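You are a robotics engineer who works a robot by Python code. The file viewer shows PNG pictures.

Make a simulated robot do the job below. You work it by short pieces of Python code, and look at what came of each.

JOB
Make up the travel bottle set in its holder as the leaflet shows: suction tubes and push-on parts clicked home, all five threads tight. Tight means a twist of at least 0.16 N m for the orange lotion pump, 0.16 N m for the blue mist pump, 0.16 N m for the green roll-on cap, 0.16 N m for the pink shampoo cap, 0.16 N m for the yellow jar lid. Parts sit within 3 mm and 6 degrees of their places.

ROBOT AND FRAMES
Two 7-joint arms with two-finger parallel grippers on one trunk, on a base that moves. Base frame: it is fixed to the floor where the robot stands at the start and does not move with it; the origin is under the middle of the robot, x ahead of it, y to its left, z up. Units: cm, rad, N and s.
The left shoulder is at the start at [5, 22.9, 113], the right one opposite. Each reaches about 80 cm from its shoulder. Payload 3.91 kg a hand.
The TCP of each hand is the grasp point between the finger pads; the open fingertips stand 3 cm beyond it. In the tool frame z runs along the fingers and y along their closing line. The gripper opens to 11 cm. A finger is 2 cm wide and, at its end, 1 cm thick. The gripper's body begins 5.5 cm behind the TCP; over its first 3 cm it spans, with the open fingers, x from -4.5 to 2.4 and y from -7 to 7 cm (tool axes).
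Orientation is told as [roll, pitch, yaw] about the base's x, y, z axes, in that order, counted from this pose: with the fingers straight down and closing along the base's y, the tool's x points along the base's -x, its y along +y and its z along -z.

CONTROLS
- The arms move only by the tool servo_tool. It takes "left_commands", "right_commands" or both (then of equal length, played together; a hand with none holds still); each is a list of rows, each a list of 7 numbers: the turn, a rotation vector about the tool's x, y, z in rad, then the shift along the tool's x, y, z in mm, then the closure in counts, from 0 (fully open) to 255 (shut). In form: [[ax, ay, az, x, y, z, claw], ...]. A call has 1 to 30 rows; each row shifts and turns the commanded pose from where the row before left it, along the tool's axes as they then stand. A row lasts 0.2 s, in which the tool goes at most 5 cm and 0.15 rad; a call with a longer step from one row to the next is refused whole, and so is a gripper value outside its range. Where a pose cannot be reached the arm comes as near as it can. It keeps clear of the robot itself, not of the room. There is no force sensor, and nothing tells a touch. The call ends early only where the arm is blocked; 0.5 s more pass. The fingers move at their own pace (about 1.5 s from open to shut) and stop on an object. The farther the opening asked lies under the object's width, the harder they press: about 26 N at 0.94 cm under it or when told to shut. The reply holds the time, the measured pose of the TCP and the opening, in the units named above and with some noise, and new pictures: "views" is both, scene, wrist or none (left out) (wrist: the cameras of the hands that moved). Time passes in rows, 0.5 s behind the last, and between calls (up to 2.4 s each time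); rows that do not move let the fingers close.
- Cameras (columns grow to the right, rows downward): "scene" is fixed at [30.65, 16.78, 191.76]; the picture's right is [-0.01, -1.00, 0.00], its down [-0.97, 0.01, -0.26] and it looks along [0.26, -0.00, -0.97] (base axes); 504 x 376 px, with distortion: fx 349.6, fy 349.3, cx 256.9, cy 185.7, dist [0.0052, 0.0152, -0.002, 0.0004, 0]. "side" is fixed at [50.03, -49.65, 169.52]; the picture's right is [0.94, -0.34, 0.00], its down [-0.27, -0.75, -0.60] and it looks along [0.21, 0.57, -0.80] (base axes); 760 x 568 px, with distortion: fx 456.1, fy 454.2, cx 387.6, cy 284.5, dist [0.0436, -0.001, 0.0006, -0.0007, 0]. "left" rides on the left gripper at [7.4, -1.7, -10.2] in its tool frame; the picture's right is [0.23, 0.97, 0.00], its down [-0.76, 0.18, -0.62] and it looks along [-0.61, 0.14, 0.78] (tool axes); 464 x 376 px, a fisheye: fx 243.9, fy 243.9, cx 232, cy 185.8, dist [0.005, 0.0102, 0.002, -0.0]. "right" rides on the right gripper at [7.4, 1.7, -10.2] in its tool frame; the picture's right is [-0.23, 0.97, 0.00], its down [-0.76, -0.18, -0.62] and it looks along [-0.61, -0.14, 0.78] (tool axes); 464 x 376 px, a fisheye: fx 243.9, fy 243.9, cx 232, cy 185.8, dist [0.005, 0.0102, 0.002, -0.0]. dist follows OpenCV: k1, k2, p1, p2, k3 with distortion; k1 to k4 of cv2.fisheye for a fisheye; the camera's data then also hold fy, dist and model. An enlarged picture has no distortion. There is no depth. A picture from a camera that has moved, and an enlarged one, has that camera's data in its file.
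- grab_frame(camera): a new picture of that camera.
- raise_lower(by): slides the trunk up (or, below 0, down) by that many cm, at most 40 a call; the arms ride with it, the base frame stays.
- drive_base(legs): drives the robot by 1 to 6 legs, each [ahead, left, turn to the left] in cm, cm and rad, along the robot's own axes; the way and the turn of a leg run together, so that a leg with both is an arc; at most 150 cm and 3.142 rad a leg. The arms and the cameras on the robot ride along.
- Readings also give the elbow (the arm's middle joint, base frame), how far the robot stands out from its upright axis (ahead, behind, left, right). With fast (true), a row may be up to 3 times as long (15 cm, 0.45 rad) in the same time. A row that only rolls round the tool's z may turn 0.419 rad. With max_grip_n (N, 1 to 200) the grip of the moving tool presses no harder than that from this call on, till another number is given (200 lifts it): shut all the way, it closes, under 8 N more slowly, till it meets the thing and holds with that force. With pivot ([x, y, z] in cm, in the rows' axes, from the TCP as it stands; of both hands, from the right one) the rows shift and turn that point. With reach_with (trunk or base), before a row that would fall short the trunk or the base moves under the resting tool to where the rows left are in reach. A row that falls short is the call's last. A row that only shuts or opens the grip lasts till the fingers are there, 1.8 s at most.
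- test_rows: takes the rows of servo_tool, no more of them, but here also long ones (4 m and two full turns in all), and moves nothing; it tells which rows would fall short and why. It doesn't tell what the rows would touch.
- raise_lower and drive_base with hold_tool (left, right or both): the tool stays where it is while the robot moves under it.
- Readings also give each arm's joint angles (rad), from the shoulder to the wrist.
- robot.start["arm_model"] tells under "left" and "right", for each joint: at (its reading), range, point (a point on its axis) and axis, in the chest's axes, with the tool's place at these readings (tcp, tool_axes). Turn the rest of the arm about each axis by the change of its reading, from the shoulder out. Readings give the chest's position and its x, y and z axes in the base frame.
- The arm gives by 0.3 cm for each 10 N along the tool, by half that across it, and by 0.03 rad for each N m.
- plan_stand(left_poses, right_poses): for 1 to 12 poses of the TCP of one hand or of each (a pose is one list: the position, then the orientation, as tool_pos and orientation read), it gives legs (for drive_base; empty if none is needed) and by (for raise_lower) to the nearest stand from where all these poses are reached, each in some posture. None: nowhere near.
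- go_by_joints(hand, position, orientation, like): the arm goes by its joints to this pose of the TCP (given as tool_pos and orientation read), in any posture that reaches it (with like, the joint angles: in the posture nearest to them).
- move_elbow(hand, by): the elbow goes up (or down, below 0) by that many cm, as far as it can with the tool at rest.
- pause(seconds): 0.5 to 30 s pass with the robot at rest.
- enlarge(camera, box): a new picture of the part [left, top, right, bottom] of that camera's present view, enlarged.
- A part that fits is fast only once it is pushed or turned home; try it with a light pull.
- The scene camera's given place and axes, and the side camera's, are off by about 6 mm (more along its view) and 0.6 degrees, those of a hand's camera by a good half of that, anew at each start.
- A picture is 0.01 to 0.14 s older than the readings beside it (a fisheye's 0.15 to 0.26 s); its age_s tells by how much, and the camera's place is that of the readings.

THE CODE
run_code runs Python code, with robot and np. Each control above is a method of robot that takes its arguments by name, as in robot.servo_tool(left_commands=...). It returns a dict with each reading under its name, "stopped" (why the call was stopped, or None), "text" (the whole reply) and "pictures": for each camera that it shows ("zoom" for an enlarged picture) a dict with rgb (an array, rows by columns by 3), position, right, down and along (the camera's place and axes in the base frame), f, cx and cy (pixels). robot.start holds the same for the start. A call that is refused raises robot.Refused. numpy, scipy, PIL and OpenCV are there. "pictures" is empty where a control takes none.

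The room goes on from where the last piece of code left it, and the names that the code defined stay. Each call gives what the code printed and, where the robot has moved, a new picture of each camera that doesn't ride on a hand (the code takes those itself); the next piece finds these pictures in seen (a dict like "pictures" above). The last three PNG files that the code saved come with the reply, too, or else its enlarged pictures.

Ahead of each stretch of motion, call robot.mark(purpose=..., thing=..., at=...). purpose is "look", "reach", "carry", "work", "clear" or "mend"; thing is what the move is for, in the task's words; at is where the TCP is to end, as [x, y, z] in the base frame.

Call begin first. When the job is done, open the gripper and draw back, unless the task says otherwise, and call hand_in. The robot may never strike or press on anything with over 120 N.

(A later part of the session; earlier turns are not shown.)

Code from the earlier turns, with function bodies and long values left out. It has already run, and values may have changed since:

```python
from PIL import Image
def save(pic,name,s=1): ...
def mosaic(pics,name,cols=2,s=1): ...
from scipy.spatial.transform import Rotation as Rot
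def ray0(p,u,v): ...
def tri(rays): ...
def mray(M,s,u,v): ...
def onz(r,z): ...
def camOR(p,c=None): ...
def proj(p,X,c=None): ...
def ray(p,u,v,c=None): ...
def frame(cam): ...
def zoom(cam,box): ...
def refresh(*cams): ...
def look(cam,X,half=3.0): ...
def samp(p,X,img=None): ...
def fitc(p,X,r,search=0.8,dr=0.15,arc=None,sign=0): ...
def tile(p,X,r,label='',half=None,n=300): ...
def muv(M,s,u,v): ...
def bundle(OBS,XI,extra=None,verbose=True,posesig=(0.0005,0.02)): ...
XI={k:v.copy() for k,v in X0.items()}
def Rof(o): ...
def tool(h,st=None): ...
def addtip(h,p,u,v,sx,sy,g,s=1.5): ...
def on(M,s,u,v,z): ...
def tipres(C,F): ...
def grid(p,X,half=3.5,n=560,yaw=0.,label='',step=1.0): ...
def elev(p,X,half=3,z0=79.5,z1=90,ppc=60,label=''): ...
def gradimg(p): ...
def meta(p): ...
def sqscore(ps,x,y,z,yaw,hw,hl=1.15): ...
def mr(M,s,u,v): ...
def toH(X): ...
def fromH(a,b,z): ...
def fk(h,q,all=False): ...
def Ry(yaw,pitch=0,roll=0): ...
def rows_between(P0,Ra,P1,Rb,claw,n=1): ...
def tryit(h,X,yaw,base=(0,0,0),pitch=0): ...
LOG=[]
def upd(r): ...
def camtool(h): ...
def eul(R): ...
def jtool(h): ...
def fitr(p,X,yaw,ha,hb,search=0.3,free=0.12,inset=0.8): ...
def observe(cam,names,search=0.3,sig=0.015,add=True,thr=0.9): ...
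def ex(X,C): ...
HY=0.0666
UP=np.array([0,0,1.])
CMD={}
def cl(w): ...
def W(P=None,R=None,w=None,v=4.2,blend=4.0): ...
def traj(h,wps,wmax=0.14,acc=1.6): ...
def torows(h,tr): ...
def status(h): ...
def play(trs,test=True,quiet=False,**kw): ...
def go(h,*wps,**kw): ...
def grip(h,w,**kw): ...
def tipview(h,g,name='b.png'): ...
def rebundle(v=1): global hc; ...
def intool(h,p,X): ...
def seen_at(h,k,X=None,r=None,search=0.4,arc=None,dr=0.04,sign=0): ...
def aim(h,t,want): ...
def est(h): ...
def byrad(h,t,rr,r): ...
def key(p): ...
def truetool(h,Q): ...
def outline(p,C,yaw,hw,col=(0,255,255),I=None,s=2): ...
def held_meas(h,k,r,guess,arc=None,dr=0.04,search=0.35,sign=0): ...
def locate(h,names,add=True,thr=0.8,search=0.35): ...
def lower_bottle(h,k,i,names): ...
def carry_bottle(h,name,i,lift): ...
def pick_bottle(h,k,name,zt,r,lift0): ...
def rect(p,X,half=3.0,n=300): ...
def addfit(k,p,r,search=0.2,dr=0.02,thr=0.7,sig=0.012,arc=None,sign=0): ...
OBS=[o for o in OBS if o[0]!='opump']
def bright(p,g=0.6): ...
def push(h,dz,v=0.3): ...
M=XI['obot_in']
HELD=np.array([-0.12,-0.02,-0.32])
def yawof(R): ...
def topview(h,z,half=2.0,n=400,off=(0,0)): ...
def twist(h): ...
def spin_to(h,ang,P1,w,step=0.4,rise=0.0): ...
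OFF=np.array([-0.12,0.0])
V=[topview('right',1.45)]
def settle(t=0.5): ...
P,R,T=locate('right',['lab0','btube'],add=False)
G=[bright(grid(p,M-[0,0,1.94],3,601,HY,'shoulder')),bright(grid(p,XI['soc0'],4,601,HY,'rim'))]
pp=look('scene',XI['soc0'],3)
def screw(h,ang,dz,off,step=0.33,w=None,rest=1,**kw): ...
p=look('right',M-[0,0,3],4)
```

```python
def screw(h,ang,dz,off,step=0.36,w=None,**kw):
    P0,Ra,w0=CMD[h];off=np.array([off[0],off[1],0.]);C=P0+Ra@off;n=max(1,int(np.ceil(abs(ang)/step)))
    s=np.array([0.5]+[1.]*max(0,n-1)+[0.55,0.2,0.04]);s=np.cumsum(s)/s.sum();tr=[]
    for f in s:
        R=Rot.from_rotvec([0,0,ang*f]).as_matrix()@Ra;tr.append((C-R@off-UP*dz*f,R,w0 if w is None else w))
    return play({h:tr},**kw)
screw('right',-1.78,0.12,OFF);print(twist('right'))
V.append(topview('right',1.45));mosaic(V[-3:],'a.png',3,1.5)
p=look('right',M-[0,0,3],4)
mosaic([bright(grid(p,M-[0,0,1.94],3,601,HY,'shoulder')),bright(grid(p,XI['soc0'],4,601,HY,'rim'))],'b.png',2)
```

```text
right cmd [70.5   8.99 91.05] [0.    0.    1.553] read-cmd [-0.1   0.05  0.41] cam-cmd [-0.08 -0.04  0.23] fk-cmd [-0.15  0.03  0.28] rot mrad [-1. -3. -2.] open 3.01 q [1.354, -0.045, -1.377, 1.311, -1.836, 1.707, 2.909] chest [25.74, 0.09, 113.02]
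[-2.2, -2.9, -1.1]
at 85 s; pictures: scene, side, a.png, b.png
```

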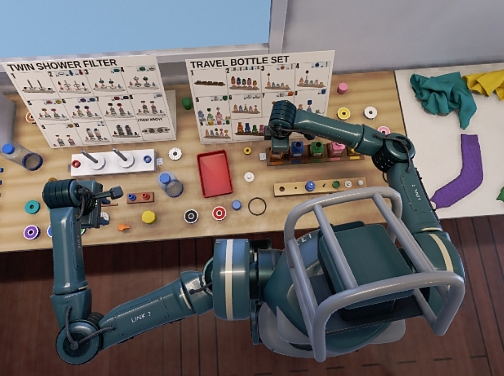

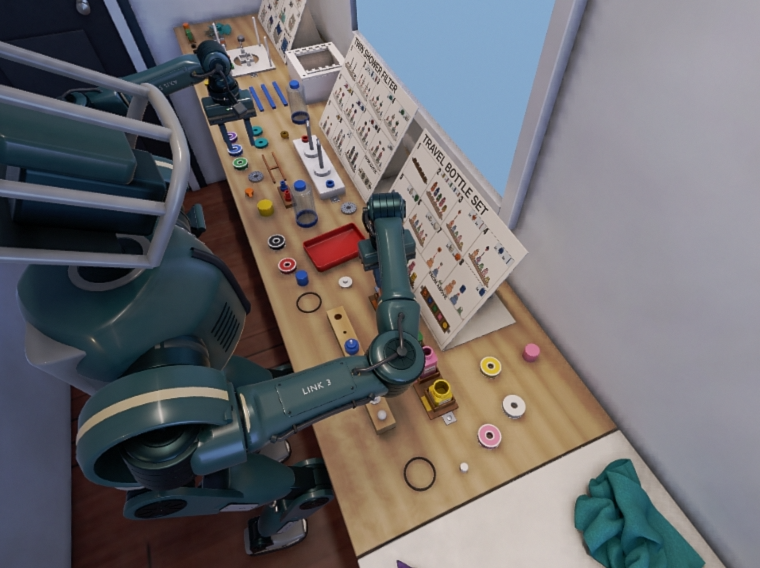

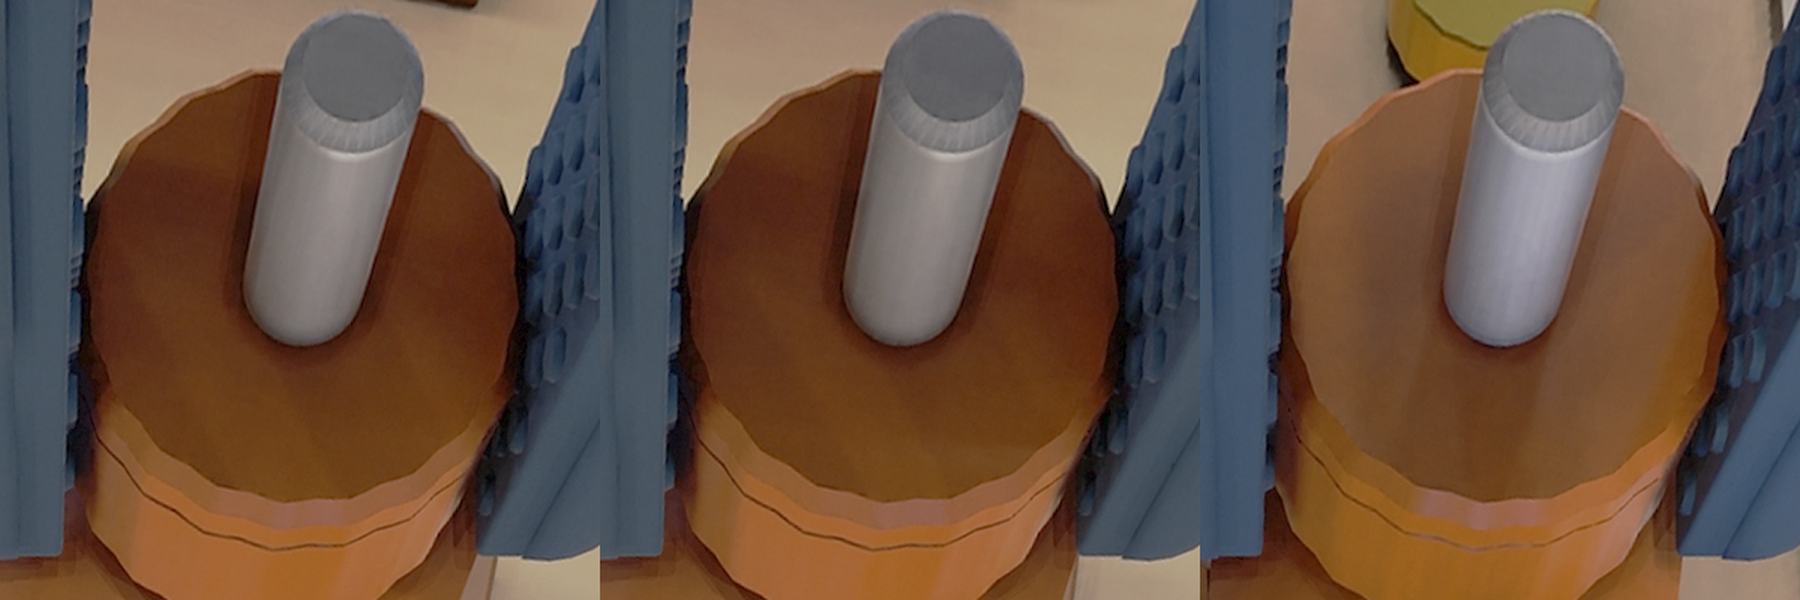

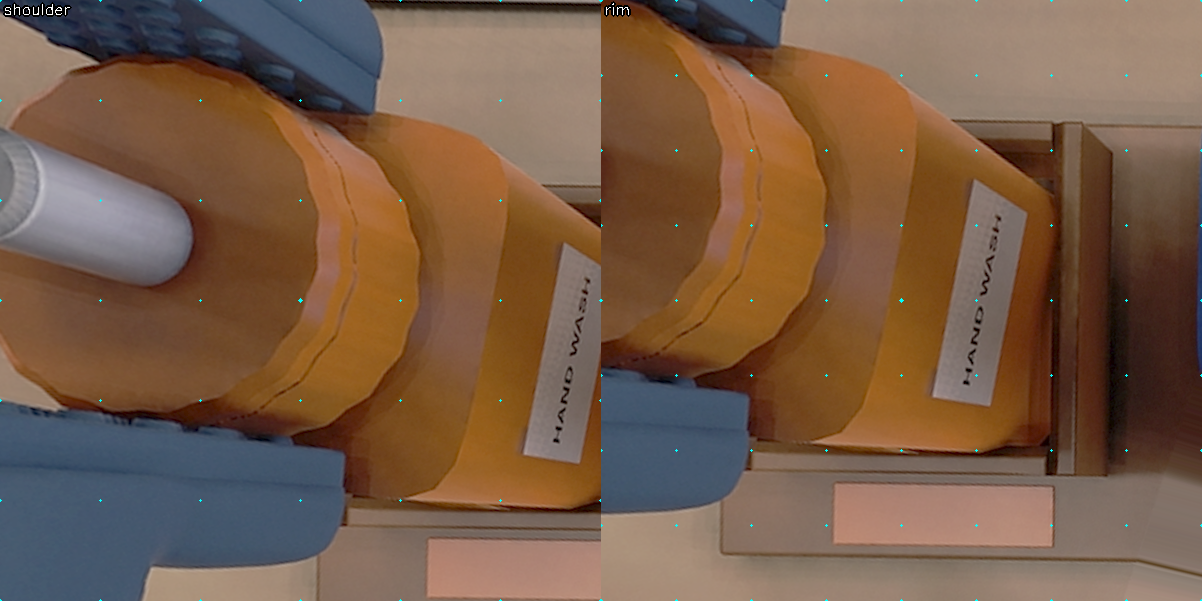

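```python
def spin_to(h,ang,P1,w,step=0.4):
    P0,Ra,w0=CMD[h];n=int(np.ceil(abs(ang)/step));s=np.array([0.5]+[1.]*max(0,n-1)+[0.55,0.15]);s=np.cumsum(s)/s.sum()
    return [(P0+(np.array(P1)-P0)*min(1,2*f),Rot.from_rotvec([0,0,ang*f]).as_matrix()@Ra,w) for f in s]
def rewind(h,ang,P1,w,up=0.15):
    P,R,_=CMD[h];pre=[(P+UP*up,R,w)]*2;CMD0=list(CMD[h]);CMD[h]=[P+UP*up,R,w];tr=pre+spin_to(h,ang,P1,w);CMD[h]=CMD0
    return play({h:tr})
rewind('right',5.0,[70.42,9.07,91.25],4.1)
t3,tb3,I3=held_meas('right','stem',0.4,HELD,dr=0.012,search=0.3)
P,R,T=locate('right',['lab0','lab1','lab2','lab3','redf','blackf','yfil'],add=True);print('mouth in tool',R.T@(M-P),twist('right'))
grip('right',2.0,quiet=True)
V=[topview('right',1.45)]
t3,tb3,I3=held_meas('right','stem',0.4,HELD,dr=0.012,search=0.3)
OFF=np.array([-0.1,0])
screw('right',-2.5,0.25,OFF);print(twist('right'))
V.append(topview('right',1.45));mosaic(V[-3:],'a.png',3,1.5)
p=look('right',M-[0,0,3],4)
mosaic([bright(grid(p,M-[0,0,1.94],3,601,HY,'shoulder')),bright(grid(p,XI['soc0'],4,601,HY,'rim'))],'b.png',2)
```

```text
right cmd [70.42  9.07 91.25] [0.   0.   0.27] read-cmd [-0.03 -0.04  0.21] cam-cmd [-0.04 -0.07  0.03] fk-cmd [-0.04 -0.12  0.1 ] rot mrad [3. 2. 3.] open 4.09 q [1.499, -0.03, -1.562, 1.311, -1.642, 1.56, -2.07] chest [25.78, -0.02, 112.93]
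stem in hand [-0.221 -0.009 -0.32 ] by radius [-0.348 -0.038 -0.156] r 0.393 inl 0.78
located by ['lab0', 'lab1', 'lab3', 'yfil'] res [0.1 0.6 0.2 0.9] true-cmd [-0.164 -0.054 -0.047] est-cmd [-0.039 -0.087  0.11 ] rot [ 2.2  0.9 -1.3]
mouth in tool [-0.102 -0.018  1.938] [3.0, 1.4, 2.3]
stem in hand [-0.126 -0.033 -0.32 ] by radius [-0.232 -0.058 -0.182] r 0.394 inl 0.80
right cmd [70.58  9.18 91.  ] [ 0.    0.   -2.23] read-cmd [-0.09 -0.05  0.3 ] cam-cmd [-0.19 -0.09  0.21] fk-cmd [-0.27 -0.07  0.15] rot mrad [-1. -1. 13.] open 3.02 q [1.438, -0.038, -1.496, 1.304, -1.719, 1.613, 0.414] chest [25.73, 0.02, 113.14]
[13.0, 11.1, 11.3]
at 92 s; pictures: scene, side, a.png, b.png
```

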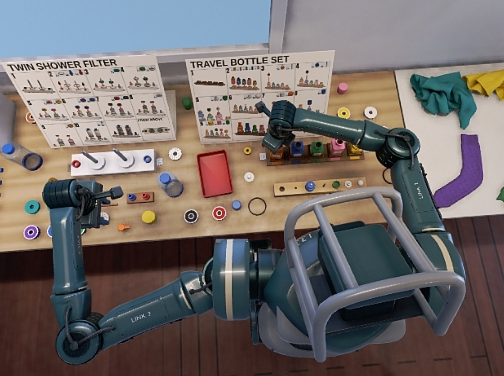

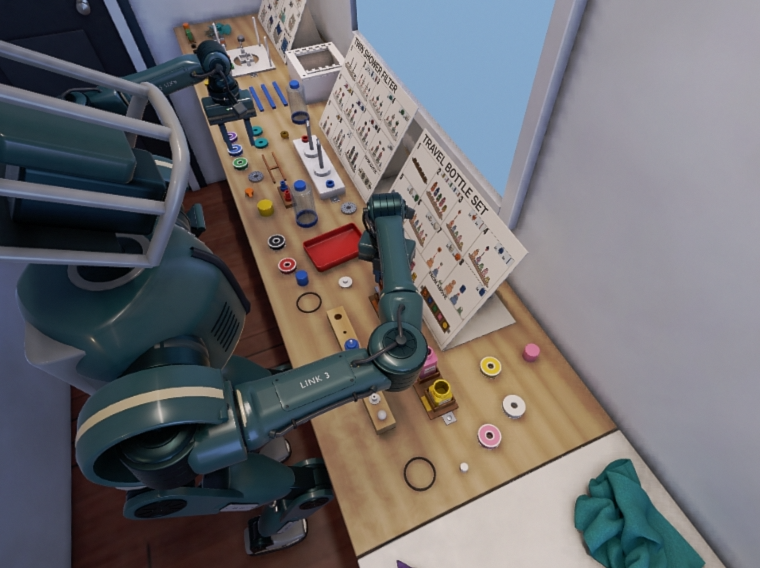

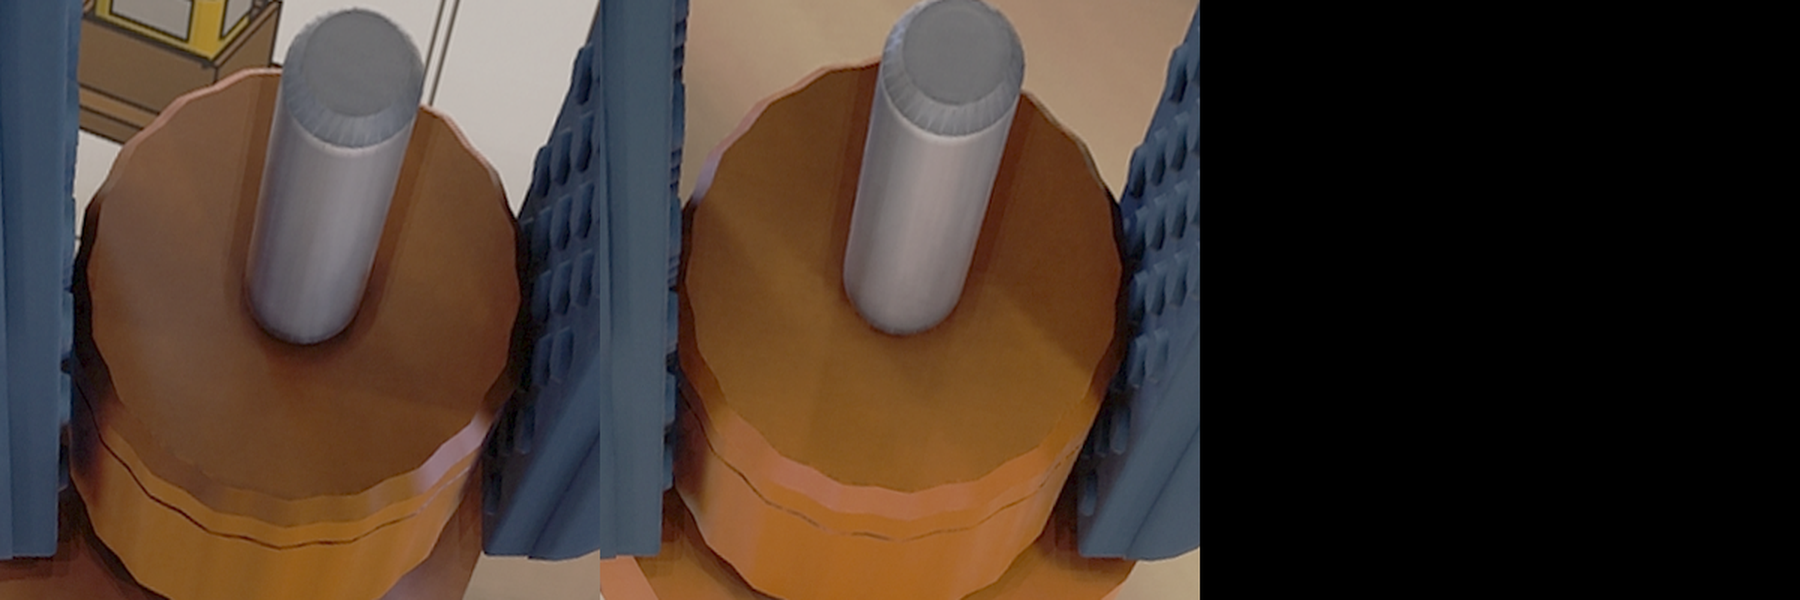

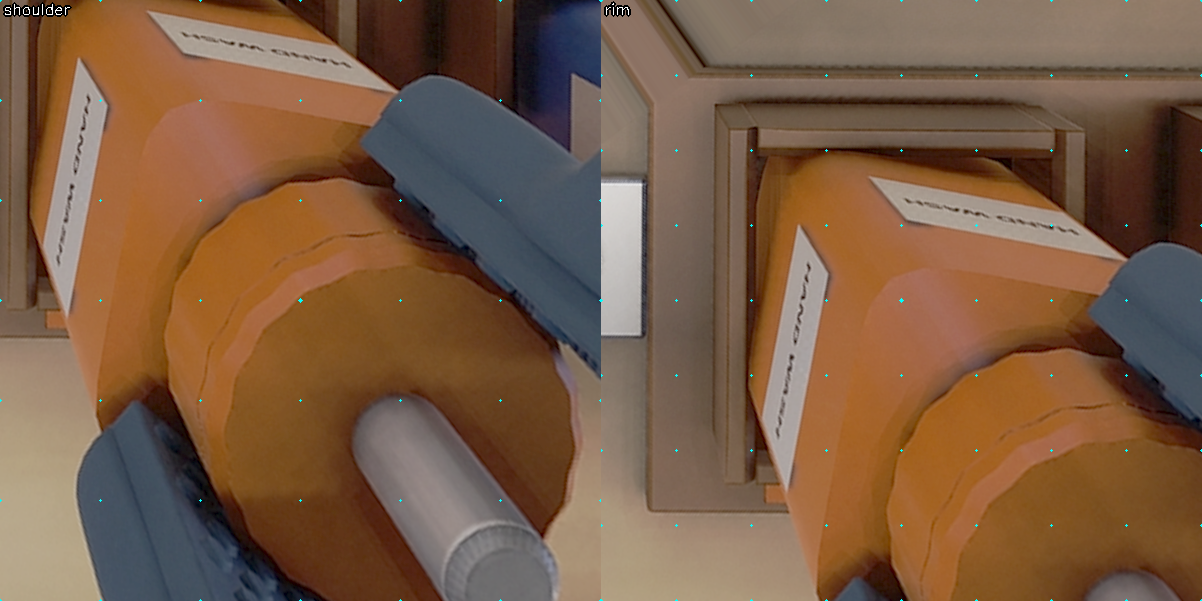

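```python
def ribphase(I,cx=None):
    return I
screw('right',-0.15,0.0,OFF,step=0.1);print(twist('right'))
V.append(topview('right',1.45));mosaic(V[-3:],'a.png',3,1.5)
def bottle_yaw(h,i,k):
    "turn of the bottle in its socket, from the straight shoulder edges"
    Xm=XI[k+'_in'];z=Xm[2]-(2.08 if k=='ybot' else 1.94);p=look(h,[Xm[0],Xm[1],z],3.2);o,_=camOR(p);G=gradimg(p)
    Gg=255*(G/255)**0.6;best=[]
    t=np.linspace(-1.1,1.1,23);off=np.arange(1.6,2.2,0.015)
    for side in range(4):
        A0=HY+side*np.pi/2;dv=(o-Xm)[:2];dv/=np.linalg.norm(dv)
        if np.cos(A0)*dv[0]+np.sin(A0)*dv[1]<0.45: continue
        sc=[]
        for a in np.radians(np.arange(-14,8,0.2)):
            A=A0+a;n=np.array([np.cos(A),np.sin(A),0]);e=np.array([-np.sin(A),np.cos(A),0]);Qs=np.array([Xm[0],Xm[1],z])+n*off[:,None,None]+e*t[None,:,None]
            s=np.sqrt(np.linalg.norm(samp(p,Qs+n*.025,Gg)-samp(p,Qs-n*.025,Gg),axis=-1)).mean(1);sc.append((s.max(),np.degrees(a),off[s.argmax()]))
        best.append(np.round(max(sc),2))
    print('bottle turn (score, deg, edge)',best);return best,bright(grid(p,[Xm[0],Xm[1],z],3,500,HY,k))
b,I=bottle_yaw('right',0,'obot');Image.fromarray(I).save('b.png')
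```

```text
right cmd [70.59  9.17 91.  ] [ 0.    0.   -2.38] read-cmd [-0.08 -0.02  0.27] cam-cmd [-0.19 -0.11  0.17] fk-cmd [-0.15 -0.1   0.15] rot mrad [-1.  0.  8.] open 3.01 q [1.435, -0.038, -1.492, 1.302, -1.726, 1.616, 0.565] chest [25.74, 0.02, 113.14]
[8.0, 9.6, 7.5]
bottle turn (score, deg, edge) [array([  4.63, -10.6 ,   1.81]), array([  7.39, -11.2 ,   2.14])]
at 93 s; pictures: scene, side, a.png, b.png
```

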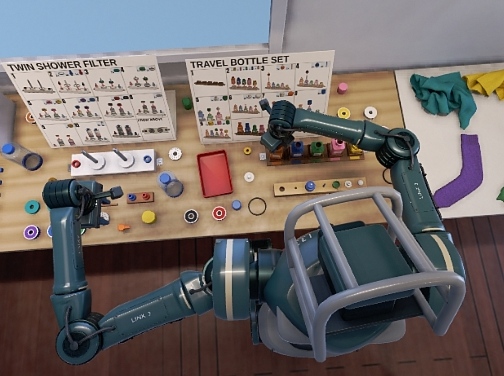

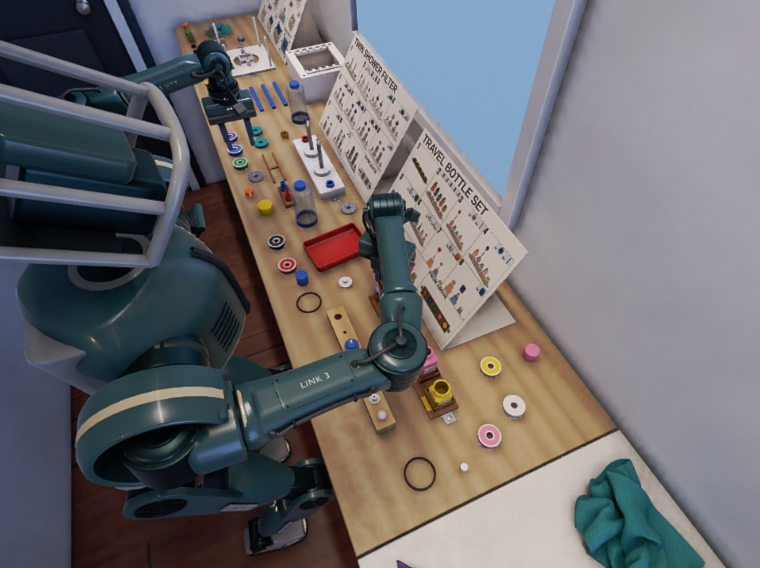

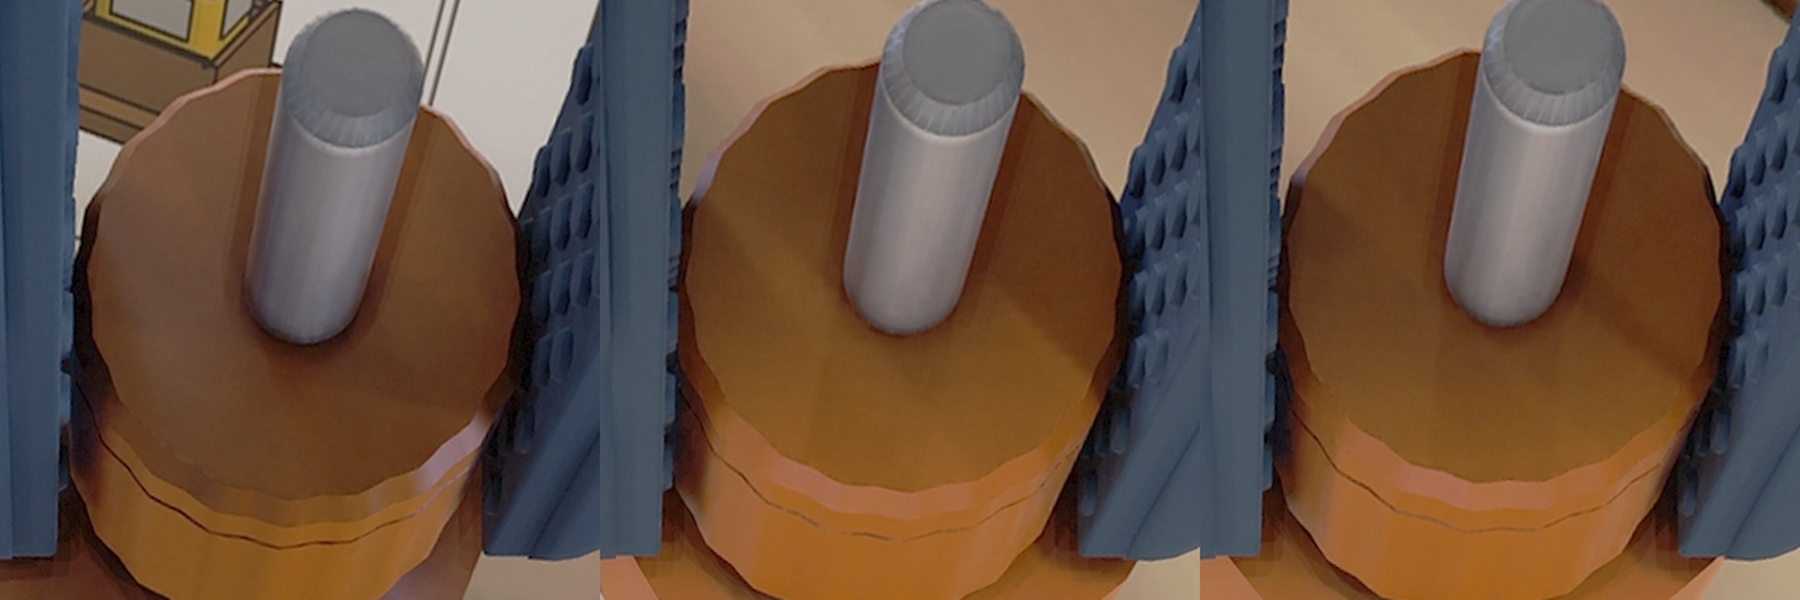

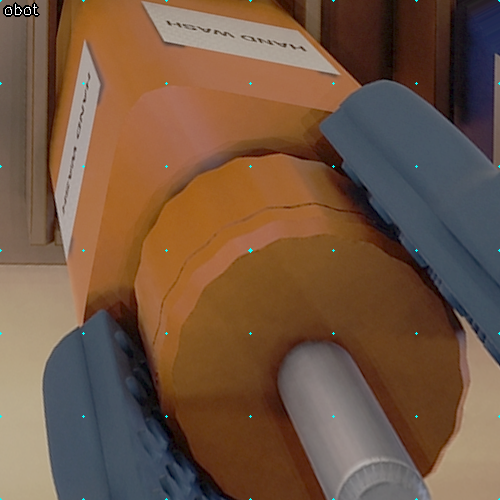

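```python
screw('right',0.195,-0.08,[-0.17,0],step=0.1);print(twist('right'))
V.append(topview('right',1.45));mosaic(V[-3:],'a.png',3,1.5)
b,I=bottle_yaw('right',0,'obot');Image.fromarray(I).save('b.png')
```

```text
right cmd [70.56  9.19 91.08] [ 0.     0.    -2.185] read-cmd [-0.06 -0.05  0.2 ] cam-cmd [-0.16 -0.12  0.01] fk-cmd [-0.17 -0.1   0.12] rot mrad [ 1. -1.  3.] open 3.02 q [1.442, -0.038, -1.499, 1.302, -1.716, 1.611, 0.377] chest [25.74, 0.03, 113.14]
[3.0, 3.7, 1.8]
bottle turn (score, deg, edge) [array([4.36, 1.2 , 1.84]), array([ 6.91, -0.2 ,  2.15])]
at 94 s; pictures: scene, side, a.png, b.png
```

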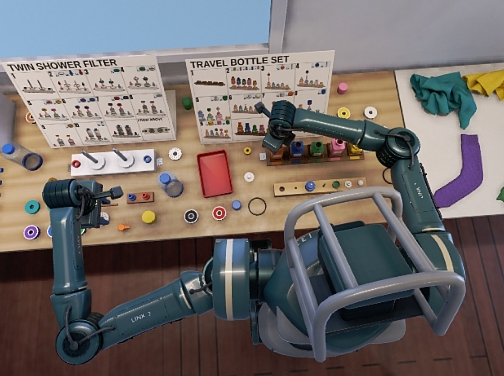

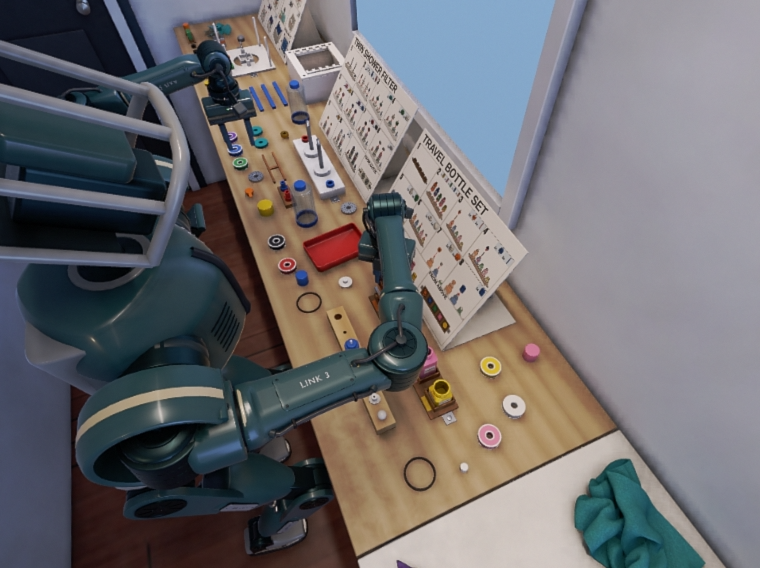

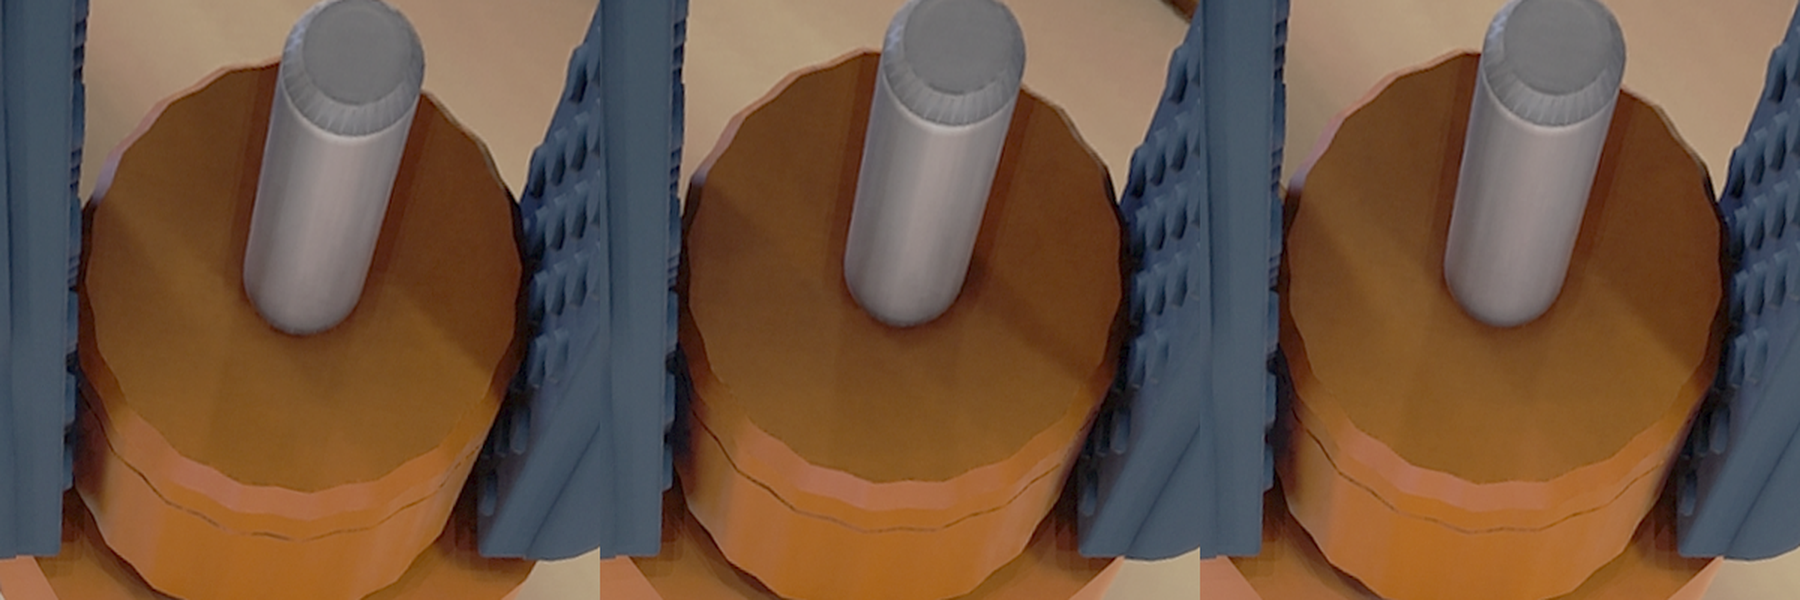

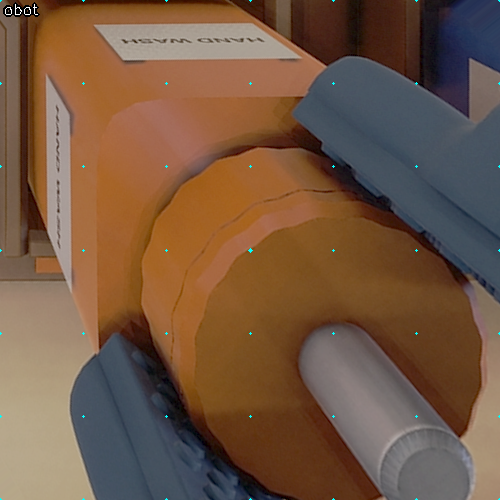

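```python
_traj=traj
def traj(h,wps,wmax=None,acc=1.6,tail=True):
    Rs=[CMD[h][1]]+[w['R'] for w in wps if w['R'] is not None]
    if wmax is None: wmax=0.28 if all(R[2,2]<-0.99999 for R in Rs) else 0.14
    tr=_traj(h,wps,wmax,acc)
    if tail:
        a=tr[-2] if len(tr)>1 else CMD[h];b=tr[-1]
        if np.linalg.norm(a[0]-b[0])>0.25 or Rot.from_matrix(a[1].T@b[1]).magnitude()>0.012:
            Rm=a[1]@Rot.from_rotvec(Rot.from_matrix(a[1].T@b[1]).as_rotvec()*0.88).as_matrix();tr=tr[:-1]+[(a[0]+(b[0]-a[0])*0.88,Rm,b[2]),b]
    return tr
robot.mark(purpose='clear',thing='orange lotion pump',at=list(CMD['right'][0]+UP*6))
grip('right',4.2,quiet=True)
XI['bpump']=fromH(-12.49,3.5,85.9);OBS=[o for o in OBS if o[0]!='bpump'];X=XI['bpump']
robot.mark(purpose='reach',thing='blue mist pump',at=[X[0],X[1],85.8])
P0=CMD['right'][0].copy()
go('right',W(P0+UP*6.5,Ry(-1.7),blend=2.5),W([X[0]+0.15,X[1],95.5],Ry(0.3),4.4,blend=3),W([X[0]+0.15,X[1],90.3],Ry(0.5),v=3))
P,R,T=locate('right',['btube','ghous','insert','redf','lab0','lab1','lab2','lab3','lab4'],add=True)
print('pump in tool',R.T@(X-P))
Y,t,I=seen_at('right','bstep',X=X-[0,0,0.85],r=1.0,dr=0.06,search=0.25)
T+=observe('side',['bbot_in','gbot_in','pbot_in','ybot_in'])+observe('scene',['bbot_in','gbot_in','pbot_in','ybot_in'])
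mosaic(T,'a.png',9)
p=look('side',M,3);mosaic([I,bright(look('right',X-[0,0,1.5],2.3)),bright(elev(p,M,2.5,84,94,46))],'b.png',3,1.3)
```

```text
Traceback (most recent call last):
  File "code64", line 17, in <module>
    go('right',W(P0+UP*6.5,Ry(-1.7),blend=2.5),W([X[0]+0.15,X[1],95.5],Ry(0.3),4.4,blend=3),W([X[0]+0.15,X[1],90.3],Ry(0.5),v=3))
    ~~^^^^^^^^^^^^^^^^^^^^^^^^^^^^^^^^^^^^^^^^^^^^^^^^^^^^^^^^^^^^^^^^^^^^^^^^^^^^^^^^^^^^^^^^^^^^^^^^^^^^^^^^^^^^^^^^^^^^^^^^^^^
  File "code24", line 54, in go
    def go(h,*wps,**kw): return play({h:traj(h,wps)},**kw)
                                ~~~~^^^^^^^^^^^^^^^^^^^^^^
  File "code24", line 46, in play
    r=robot.servo_tool(**args,**kw);upd(r)
Refused: row 3 steps farther than a row can; nothing moved
at 95 s; pictures: scene, side
```

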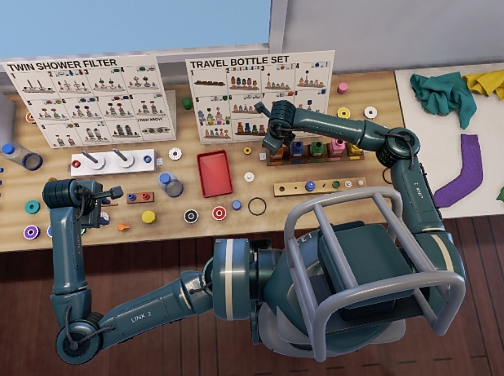

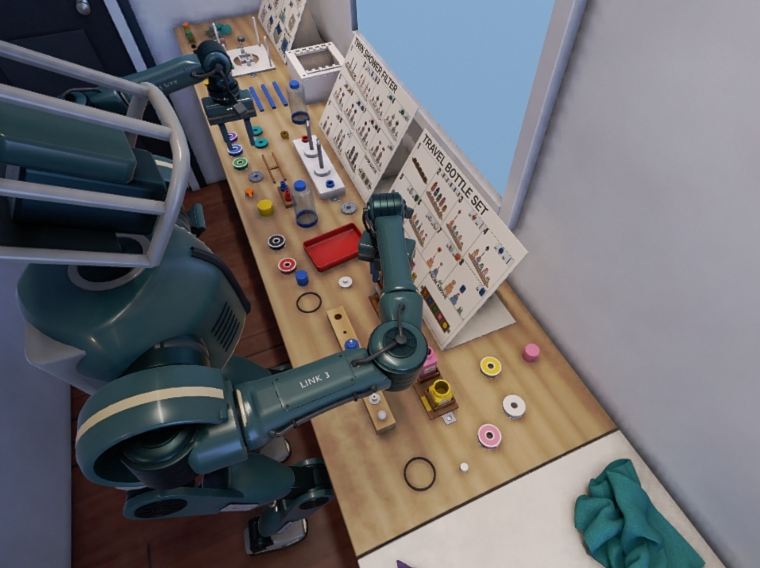

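```python
def traj(h,wps,wmax=0.145,acc=1.6,tail=True):
    tr=_traj(h,wps,wmax,acc)
    if tail:
        a=tr[-2] if len(tr)>1 else CMD[h];b=tr[-1]
        if np.linalg.norm(a[0]-b[0])>0.25 or Rot.from_matrix(a[1].T@b[1]).magnitude()>0.012:
            Rm=a[1]@Rot.from_rotvec(Rot.from_matrix(a[1].T@b[1]).as_rotvec()*0.88).as_matrix();tr=tr[:-1]+[(a[0]+(b[0]-a[0])*0.88,Rm,b[2]),b]
    return tr
go('right',W(P0+UP*6.5,Ry(-1.55),blend=2.5),W([X[0]+0.15,X[1],95.5],Ry(0.0),4.4,blend=3),W([X[0]+0.15,X[1],90.3],Ry(0.5),v=3))
P,R,T=locate('right',['btube','ghous','insert','redf','lab0','lab1','lab2','lab3','lab4'],add=True)
print('pump in tool',R.T@(X-P))
Y,t,I=seen_at('right','bstep',X=X-[0,0,0.85],r=1.0,dr=0.06,search=0.25)
T+=observe('side',['bbot_in','gbot_in','pbot_in','ybot_in'])+observe('scene',['bbot_in','gbot_in','pbot_in','ybot_in'])
mosaic(T,'a.png',9)
p=look('side',M,3);mosaic([I,bright(look('right',X-[0,0,1.5],2.3)),bright(elev(p,M,2.5,84,94,46))],'b.png',3,1.3)
```

```text
right cmd [58.73 -1.44 90.3 ] [0.  0.  0.5] read-cmd [-0.16 -0.05  0.15] cam-cmd [-0.14 -0.02  0.2 ] fk-cmd [-0.16 -0.08  0.17] rot mrad [-4.  0.  2.] open 4.32 q [1.428, 0.349, -1.56, 2.046, -1.709, 1.6, -1.946] chest [25.75, 0.03, 113.14]
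located by ['btube', 'ghous', 'insert', 'lab1', 'lab3', 'lab4'] res [1.7 0.2 0.9 1.2 0.8 0.5] true-cmd [-0.189 -0.04   0.08 ] est-cmd [-0.151 -0.057  0.172] rot [-2.9  0.8 -1. ]
pump in tool [-0.062  0.026  4.48 ]
bstep world [58.685 -1.417 85.05 ] tool [-0.119  0.012  5.447] r 1.019 inl 0.79
at 99 s; pictures: scene, side, a.png, b.png
```

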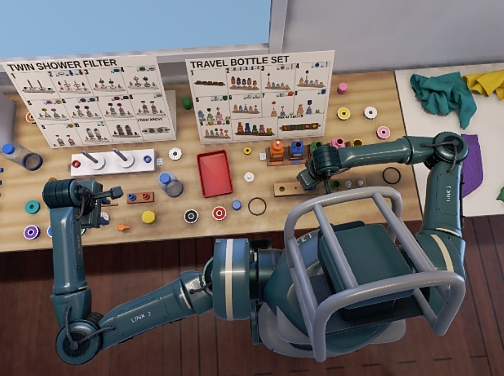

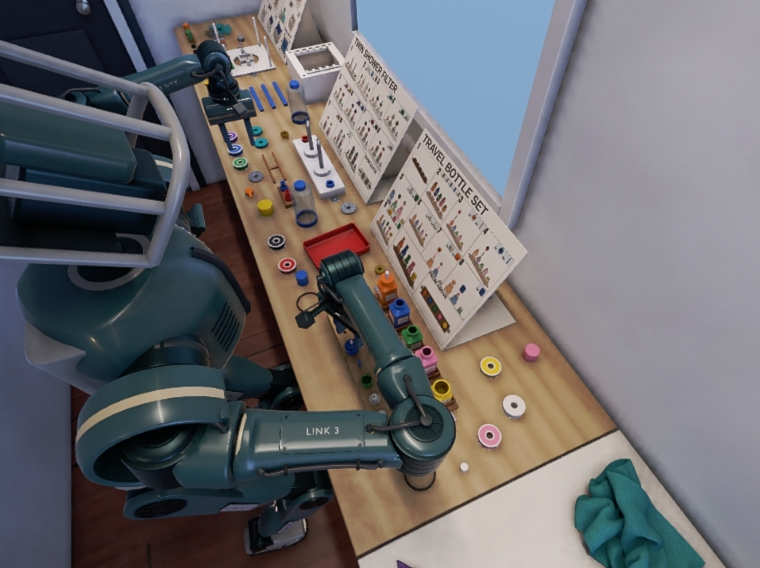

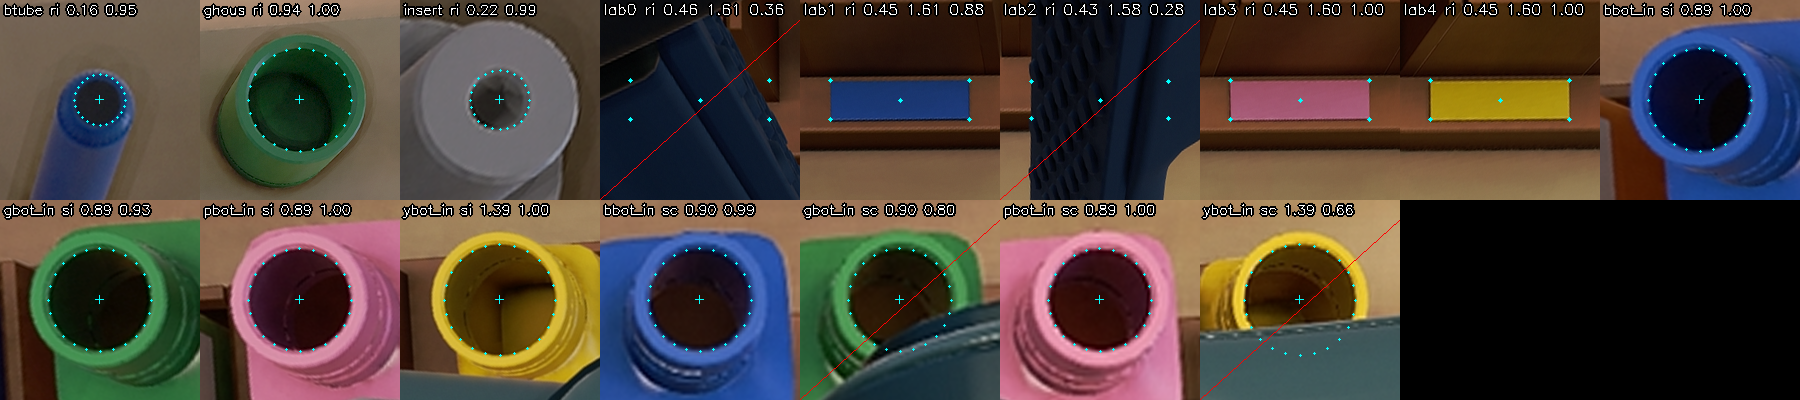

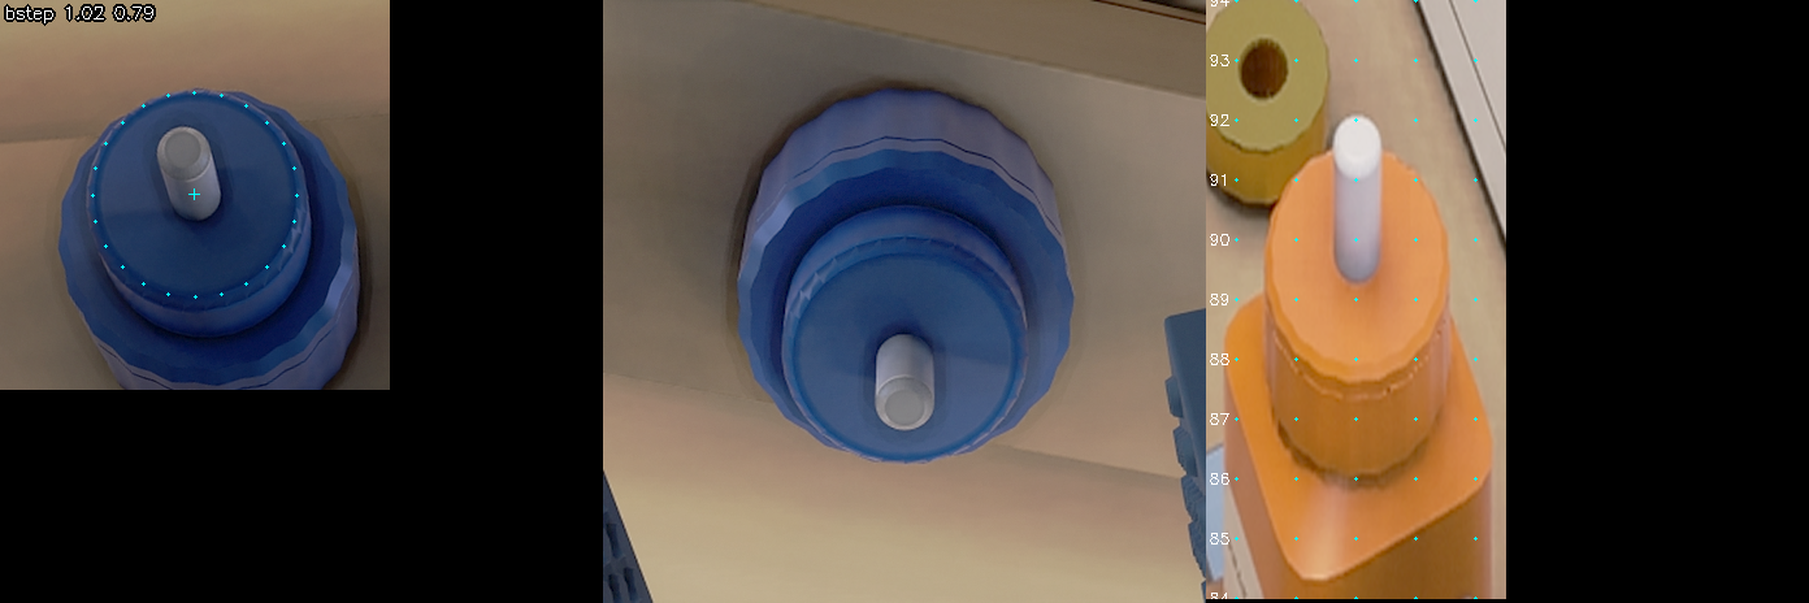

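```python
Q=rebundle(0)
for k in ('btube','ghous','insert','bbot_in','gbot_in','pbot_in','ybot_in','lab2'): print(k,XI[k],toH(XI[k]))
XI['bpump']=fromH(-12.49,3.5,85.9);X=XI['bpump']
P=aim('right',[-0.1,0.02,0],[0,0,0]);P[2]=85.68
go('right',W(P+UP*2.8,v=2.5,blend=1),W(P,None,4.2,v=1.5),quiet=True)
grip('right',2.0)
P,R,T=locate('right',['btube','ghous','insert','lab1','lab3','lab4'],add=False);tp=R.T@(X-P);print('stem top in tool',tp)
t,tb,I=held_meas('right','bstep',1.02,tp+[0,0,0.85],dr=0.03,search=0.2)
t2,tb2,I2=held_meas('right','bstem',0.25,tp+[0,0,0.07],dr=0.012,search=0.2)
HELD=np.array([t[0],t[1],tp[2]])
P0=CMD['right'][0].copy();d=XI['btube']-X;d[2]=0
robot.mark(purpose='carry',thing='blue mist pump',at=list(P0+d+UP*4.0))
go('right',W(P0+UP*6.3,v=2.5,blend=1.0),W(P0+d+UP*6.3,v=2.5,blend=0.6),W(P0+d+UP*5.5,v=1.2))
LM=['ghous','insert','redf','lab0','lab1','lab2','lab3','lab4','pbot_in','gbot_in']
P,R,T=locate('right',LM,add=False);print('tube in tool',R.T@(XI['btube']-P),'held',HELD)
Xb=XI['btube'];p=look('side',Xb+[0,0,1],2);p2=look('right',Xb,1.6)
mosaic([I,I2],'a.png',3);mosaic([bright(elev(p,Xb,2,81.5,89.5,100,'side')),bright(elev(p2,Xb,2,81.5,89.5,100,'right'))],'b.png',2)
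```

```text
fing [0.956 0.055 2.991] soc2 [71.272 -4.094 82.192]
btube [58.867 -5.915 85.144] [-12.499  -0.991  85.144]
ghous [59.143 -9.9   83.762] [-12.489  -4.986  83.762]
insert [ 59.412 -13.896  83.91 ] [-12.487  -8.991  83.91 ]
bbot_in [70.872  2.492 88.504] [ 0.039  6.598 88.504]
gbot_in [71.263 -4.15  87.336] [-0.013 -0.056 87.336]
pbot_in [ 71.644 -10.622  88.921] [-0.064 -6.539 88.921]
ybot_in [ 49.898 -49.62  168.96 ] [-24.356 -44.003 168.96 ]
lab2 [68.33  -4.288 80.455] [-2.949  0.003 80.455]
right cmd [58.8  -1.37 85.68] [0.  0.  0.5] read-cmd [ 0.03 -0.11  0.06] cam-cmd [-0.12 -0.04  0.11] fk-cmd [-0.08 -0.11  0.12] rot mrad [3. 3. 1.] open 3.02 q [1.351, 0.349, -1.639, 2.009, -1.819, 1.529, -1.969] chest [25.75, 0.03, 113.14]
located by ['btube', 'ghous', 'insert', 'lab3', 'lab4'] res [0.2 0.8 0.2 0.3 0.9] true-cmd [-0.057 -0.063  0.016] est-cmd [-0.065 -0.091  0.101] rot [-0.   2.3  3.7]
stem top in tool [ 0.147  0.085 -0.204]
bstep in hand [ 0.088 -0.053  0.646] by radius [-0.103 -0.101  0.929] r 0.994 inl 0.84
bstem in hand [ 0.065 -0.02  -0.134] by radius [ 0.118 -0.007 -0.207] r 0.252 inl 0.78
right cmd [59.09 -5.86 91.18] [0.  0.  0.5] read-cmd [-0.15 -0.02 -0.01] cam-cmd [-0.13 -0.03 -0.02] fk-cmd [-0.19 -0.03  0.06] rot mrad [3. 3. 1.] open 3.02 q [1.436, 0.503, -1.539, 2.135, -1.688, 1.604, -2.014] chest [25.75, 0.03, 113.14]
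located by ['ghous', 'insert', 'lab0', 'lab2', 'lab4'] res [0.5 0.2 0.8 1.2 1.2] true-cmd [-0.073 -0.021  0.043] est-cmd [-0.168 -0.028  0.022] rot [-0.1  2.   3.4]
tube in tool [0.141 0.035 6.079] held [ 0.088 -0.053 -0.204]
at 104 s; pictures: scene, side, a.png, b.png
```

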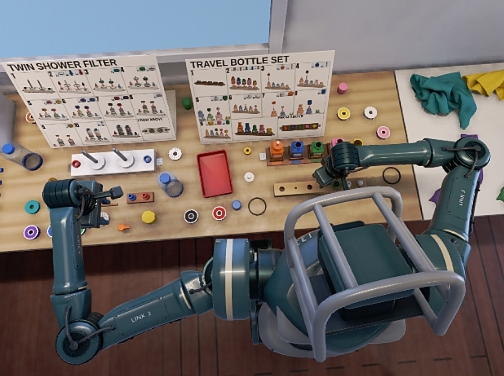

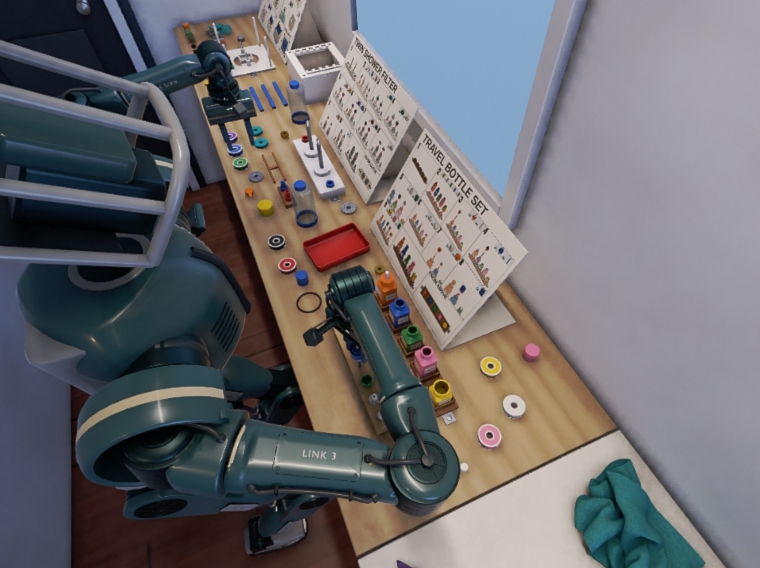

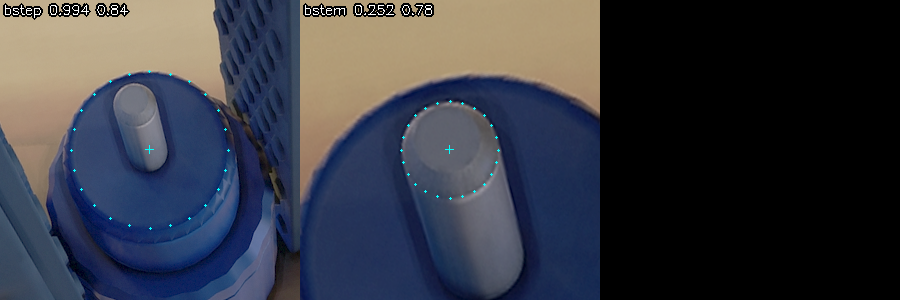

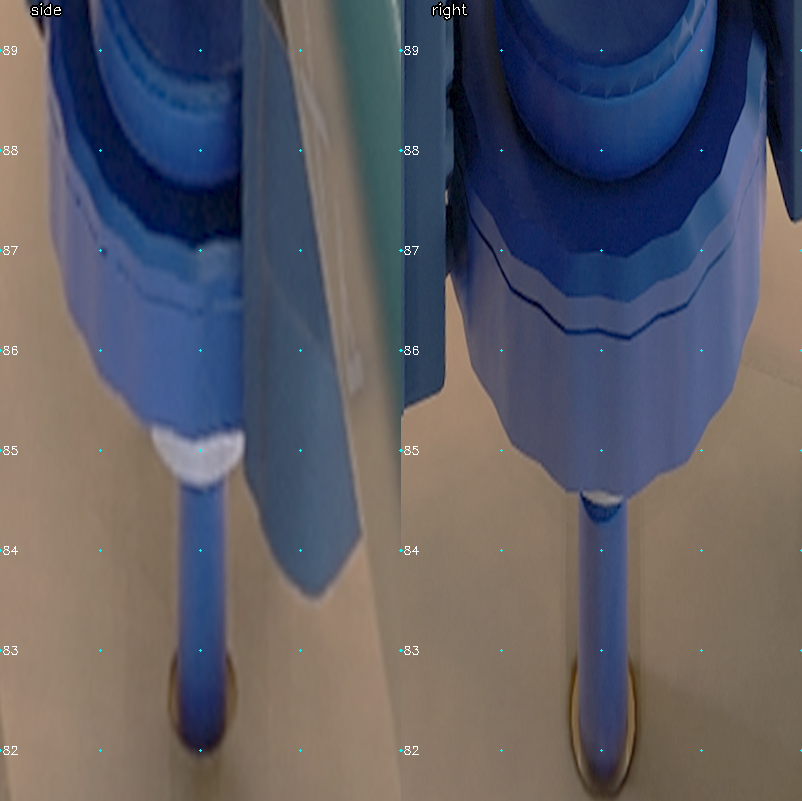

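```python
o=[o for o in OBS if o[0]=='ybot_in'][-1];XI['ybot_in']=onz(ray(o[1],*o[2]),XI['pbot_in'][2]-3.41);OBS=[o for o in OBS if o[0]!='ybot_in'];print(XI['ybot_in'],toH(XI['ybot_in']))
HELD=np.array([0.09,-0.02,-0.2])
robot.mark(purpose='work',thing='blue suction tube',at=list(CMD['right'][0]-UP*1.3))
P1=CMD['right'][0]+CMD['right'][1]@np.array([0.03,0.045,0])
go('right',W(P1-UP*0.1,v=0.3,blend=0.05),W(P1-UP*1.8,v=0.33))
t2,tb2,I2=held_meas('right','bstem',0.25,HELD+[0,0,0.07],dr=0.012,search=0.3)
p=look('side',Xb+[0,0,1],2);p2=look('right',Xb,1.6)
mosaic([bright(elev(p,Xb,2,80.5,88.5,100,'side')),bright(elev(p2,Xb,2,80.5,88.5,100,'right'))],'b.png',2)
```

```text
[ 72.177 -17.28   85.511] [  0.025 -13.217  85.511]
right cmd [59.05 -5.83 89.38] [0.  0.  0.5] read-cmd [-0.06 -0.1   0.35] cam-cmd [-0.09  0.01  0.24] fk-cmd [-0.2  -0.04  0.27] rot mrad [ 2. -2.  4.] open 3.02 q [1.408, 0.503, -1.567, 2.129, -1.731, 1.581, -2.016] chest [25.73, 0.03, 113.15]
bstem in hand [ 0.06 -0.02 -0.13] by radius [ 0.137 -0.001 -0.236] r 0.253 inl 0.78
at 105 s; pictures: scene, side, b.png
```

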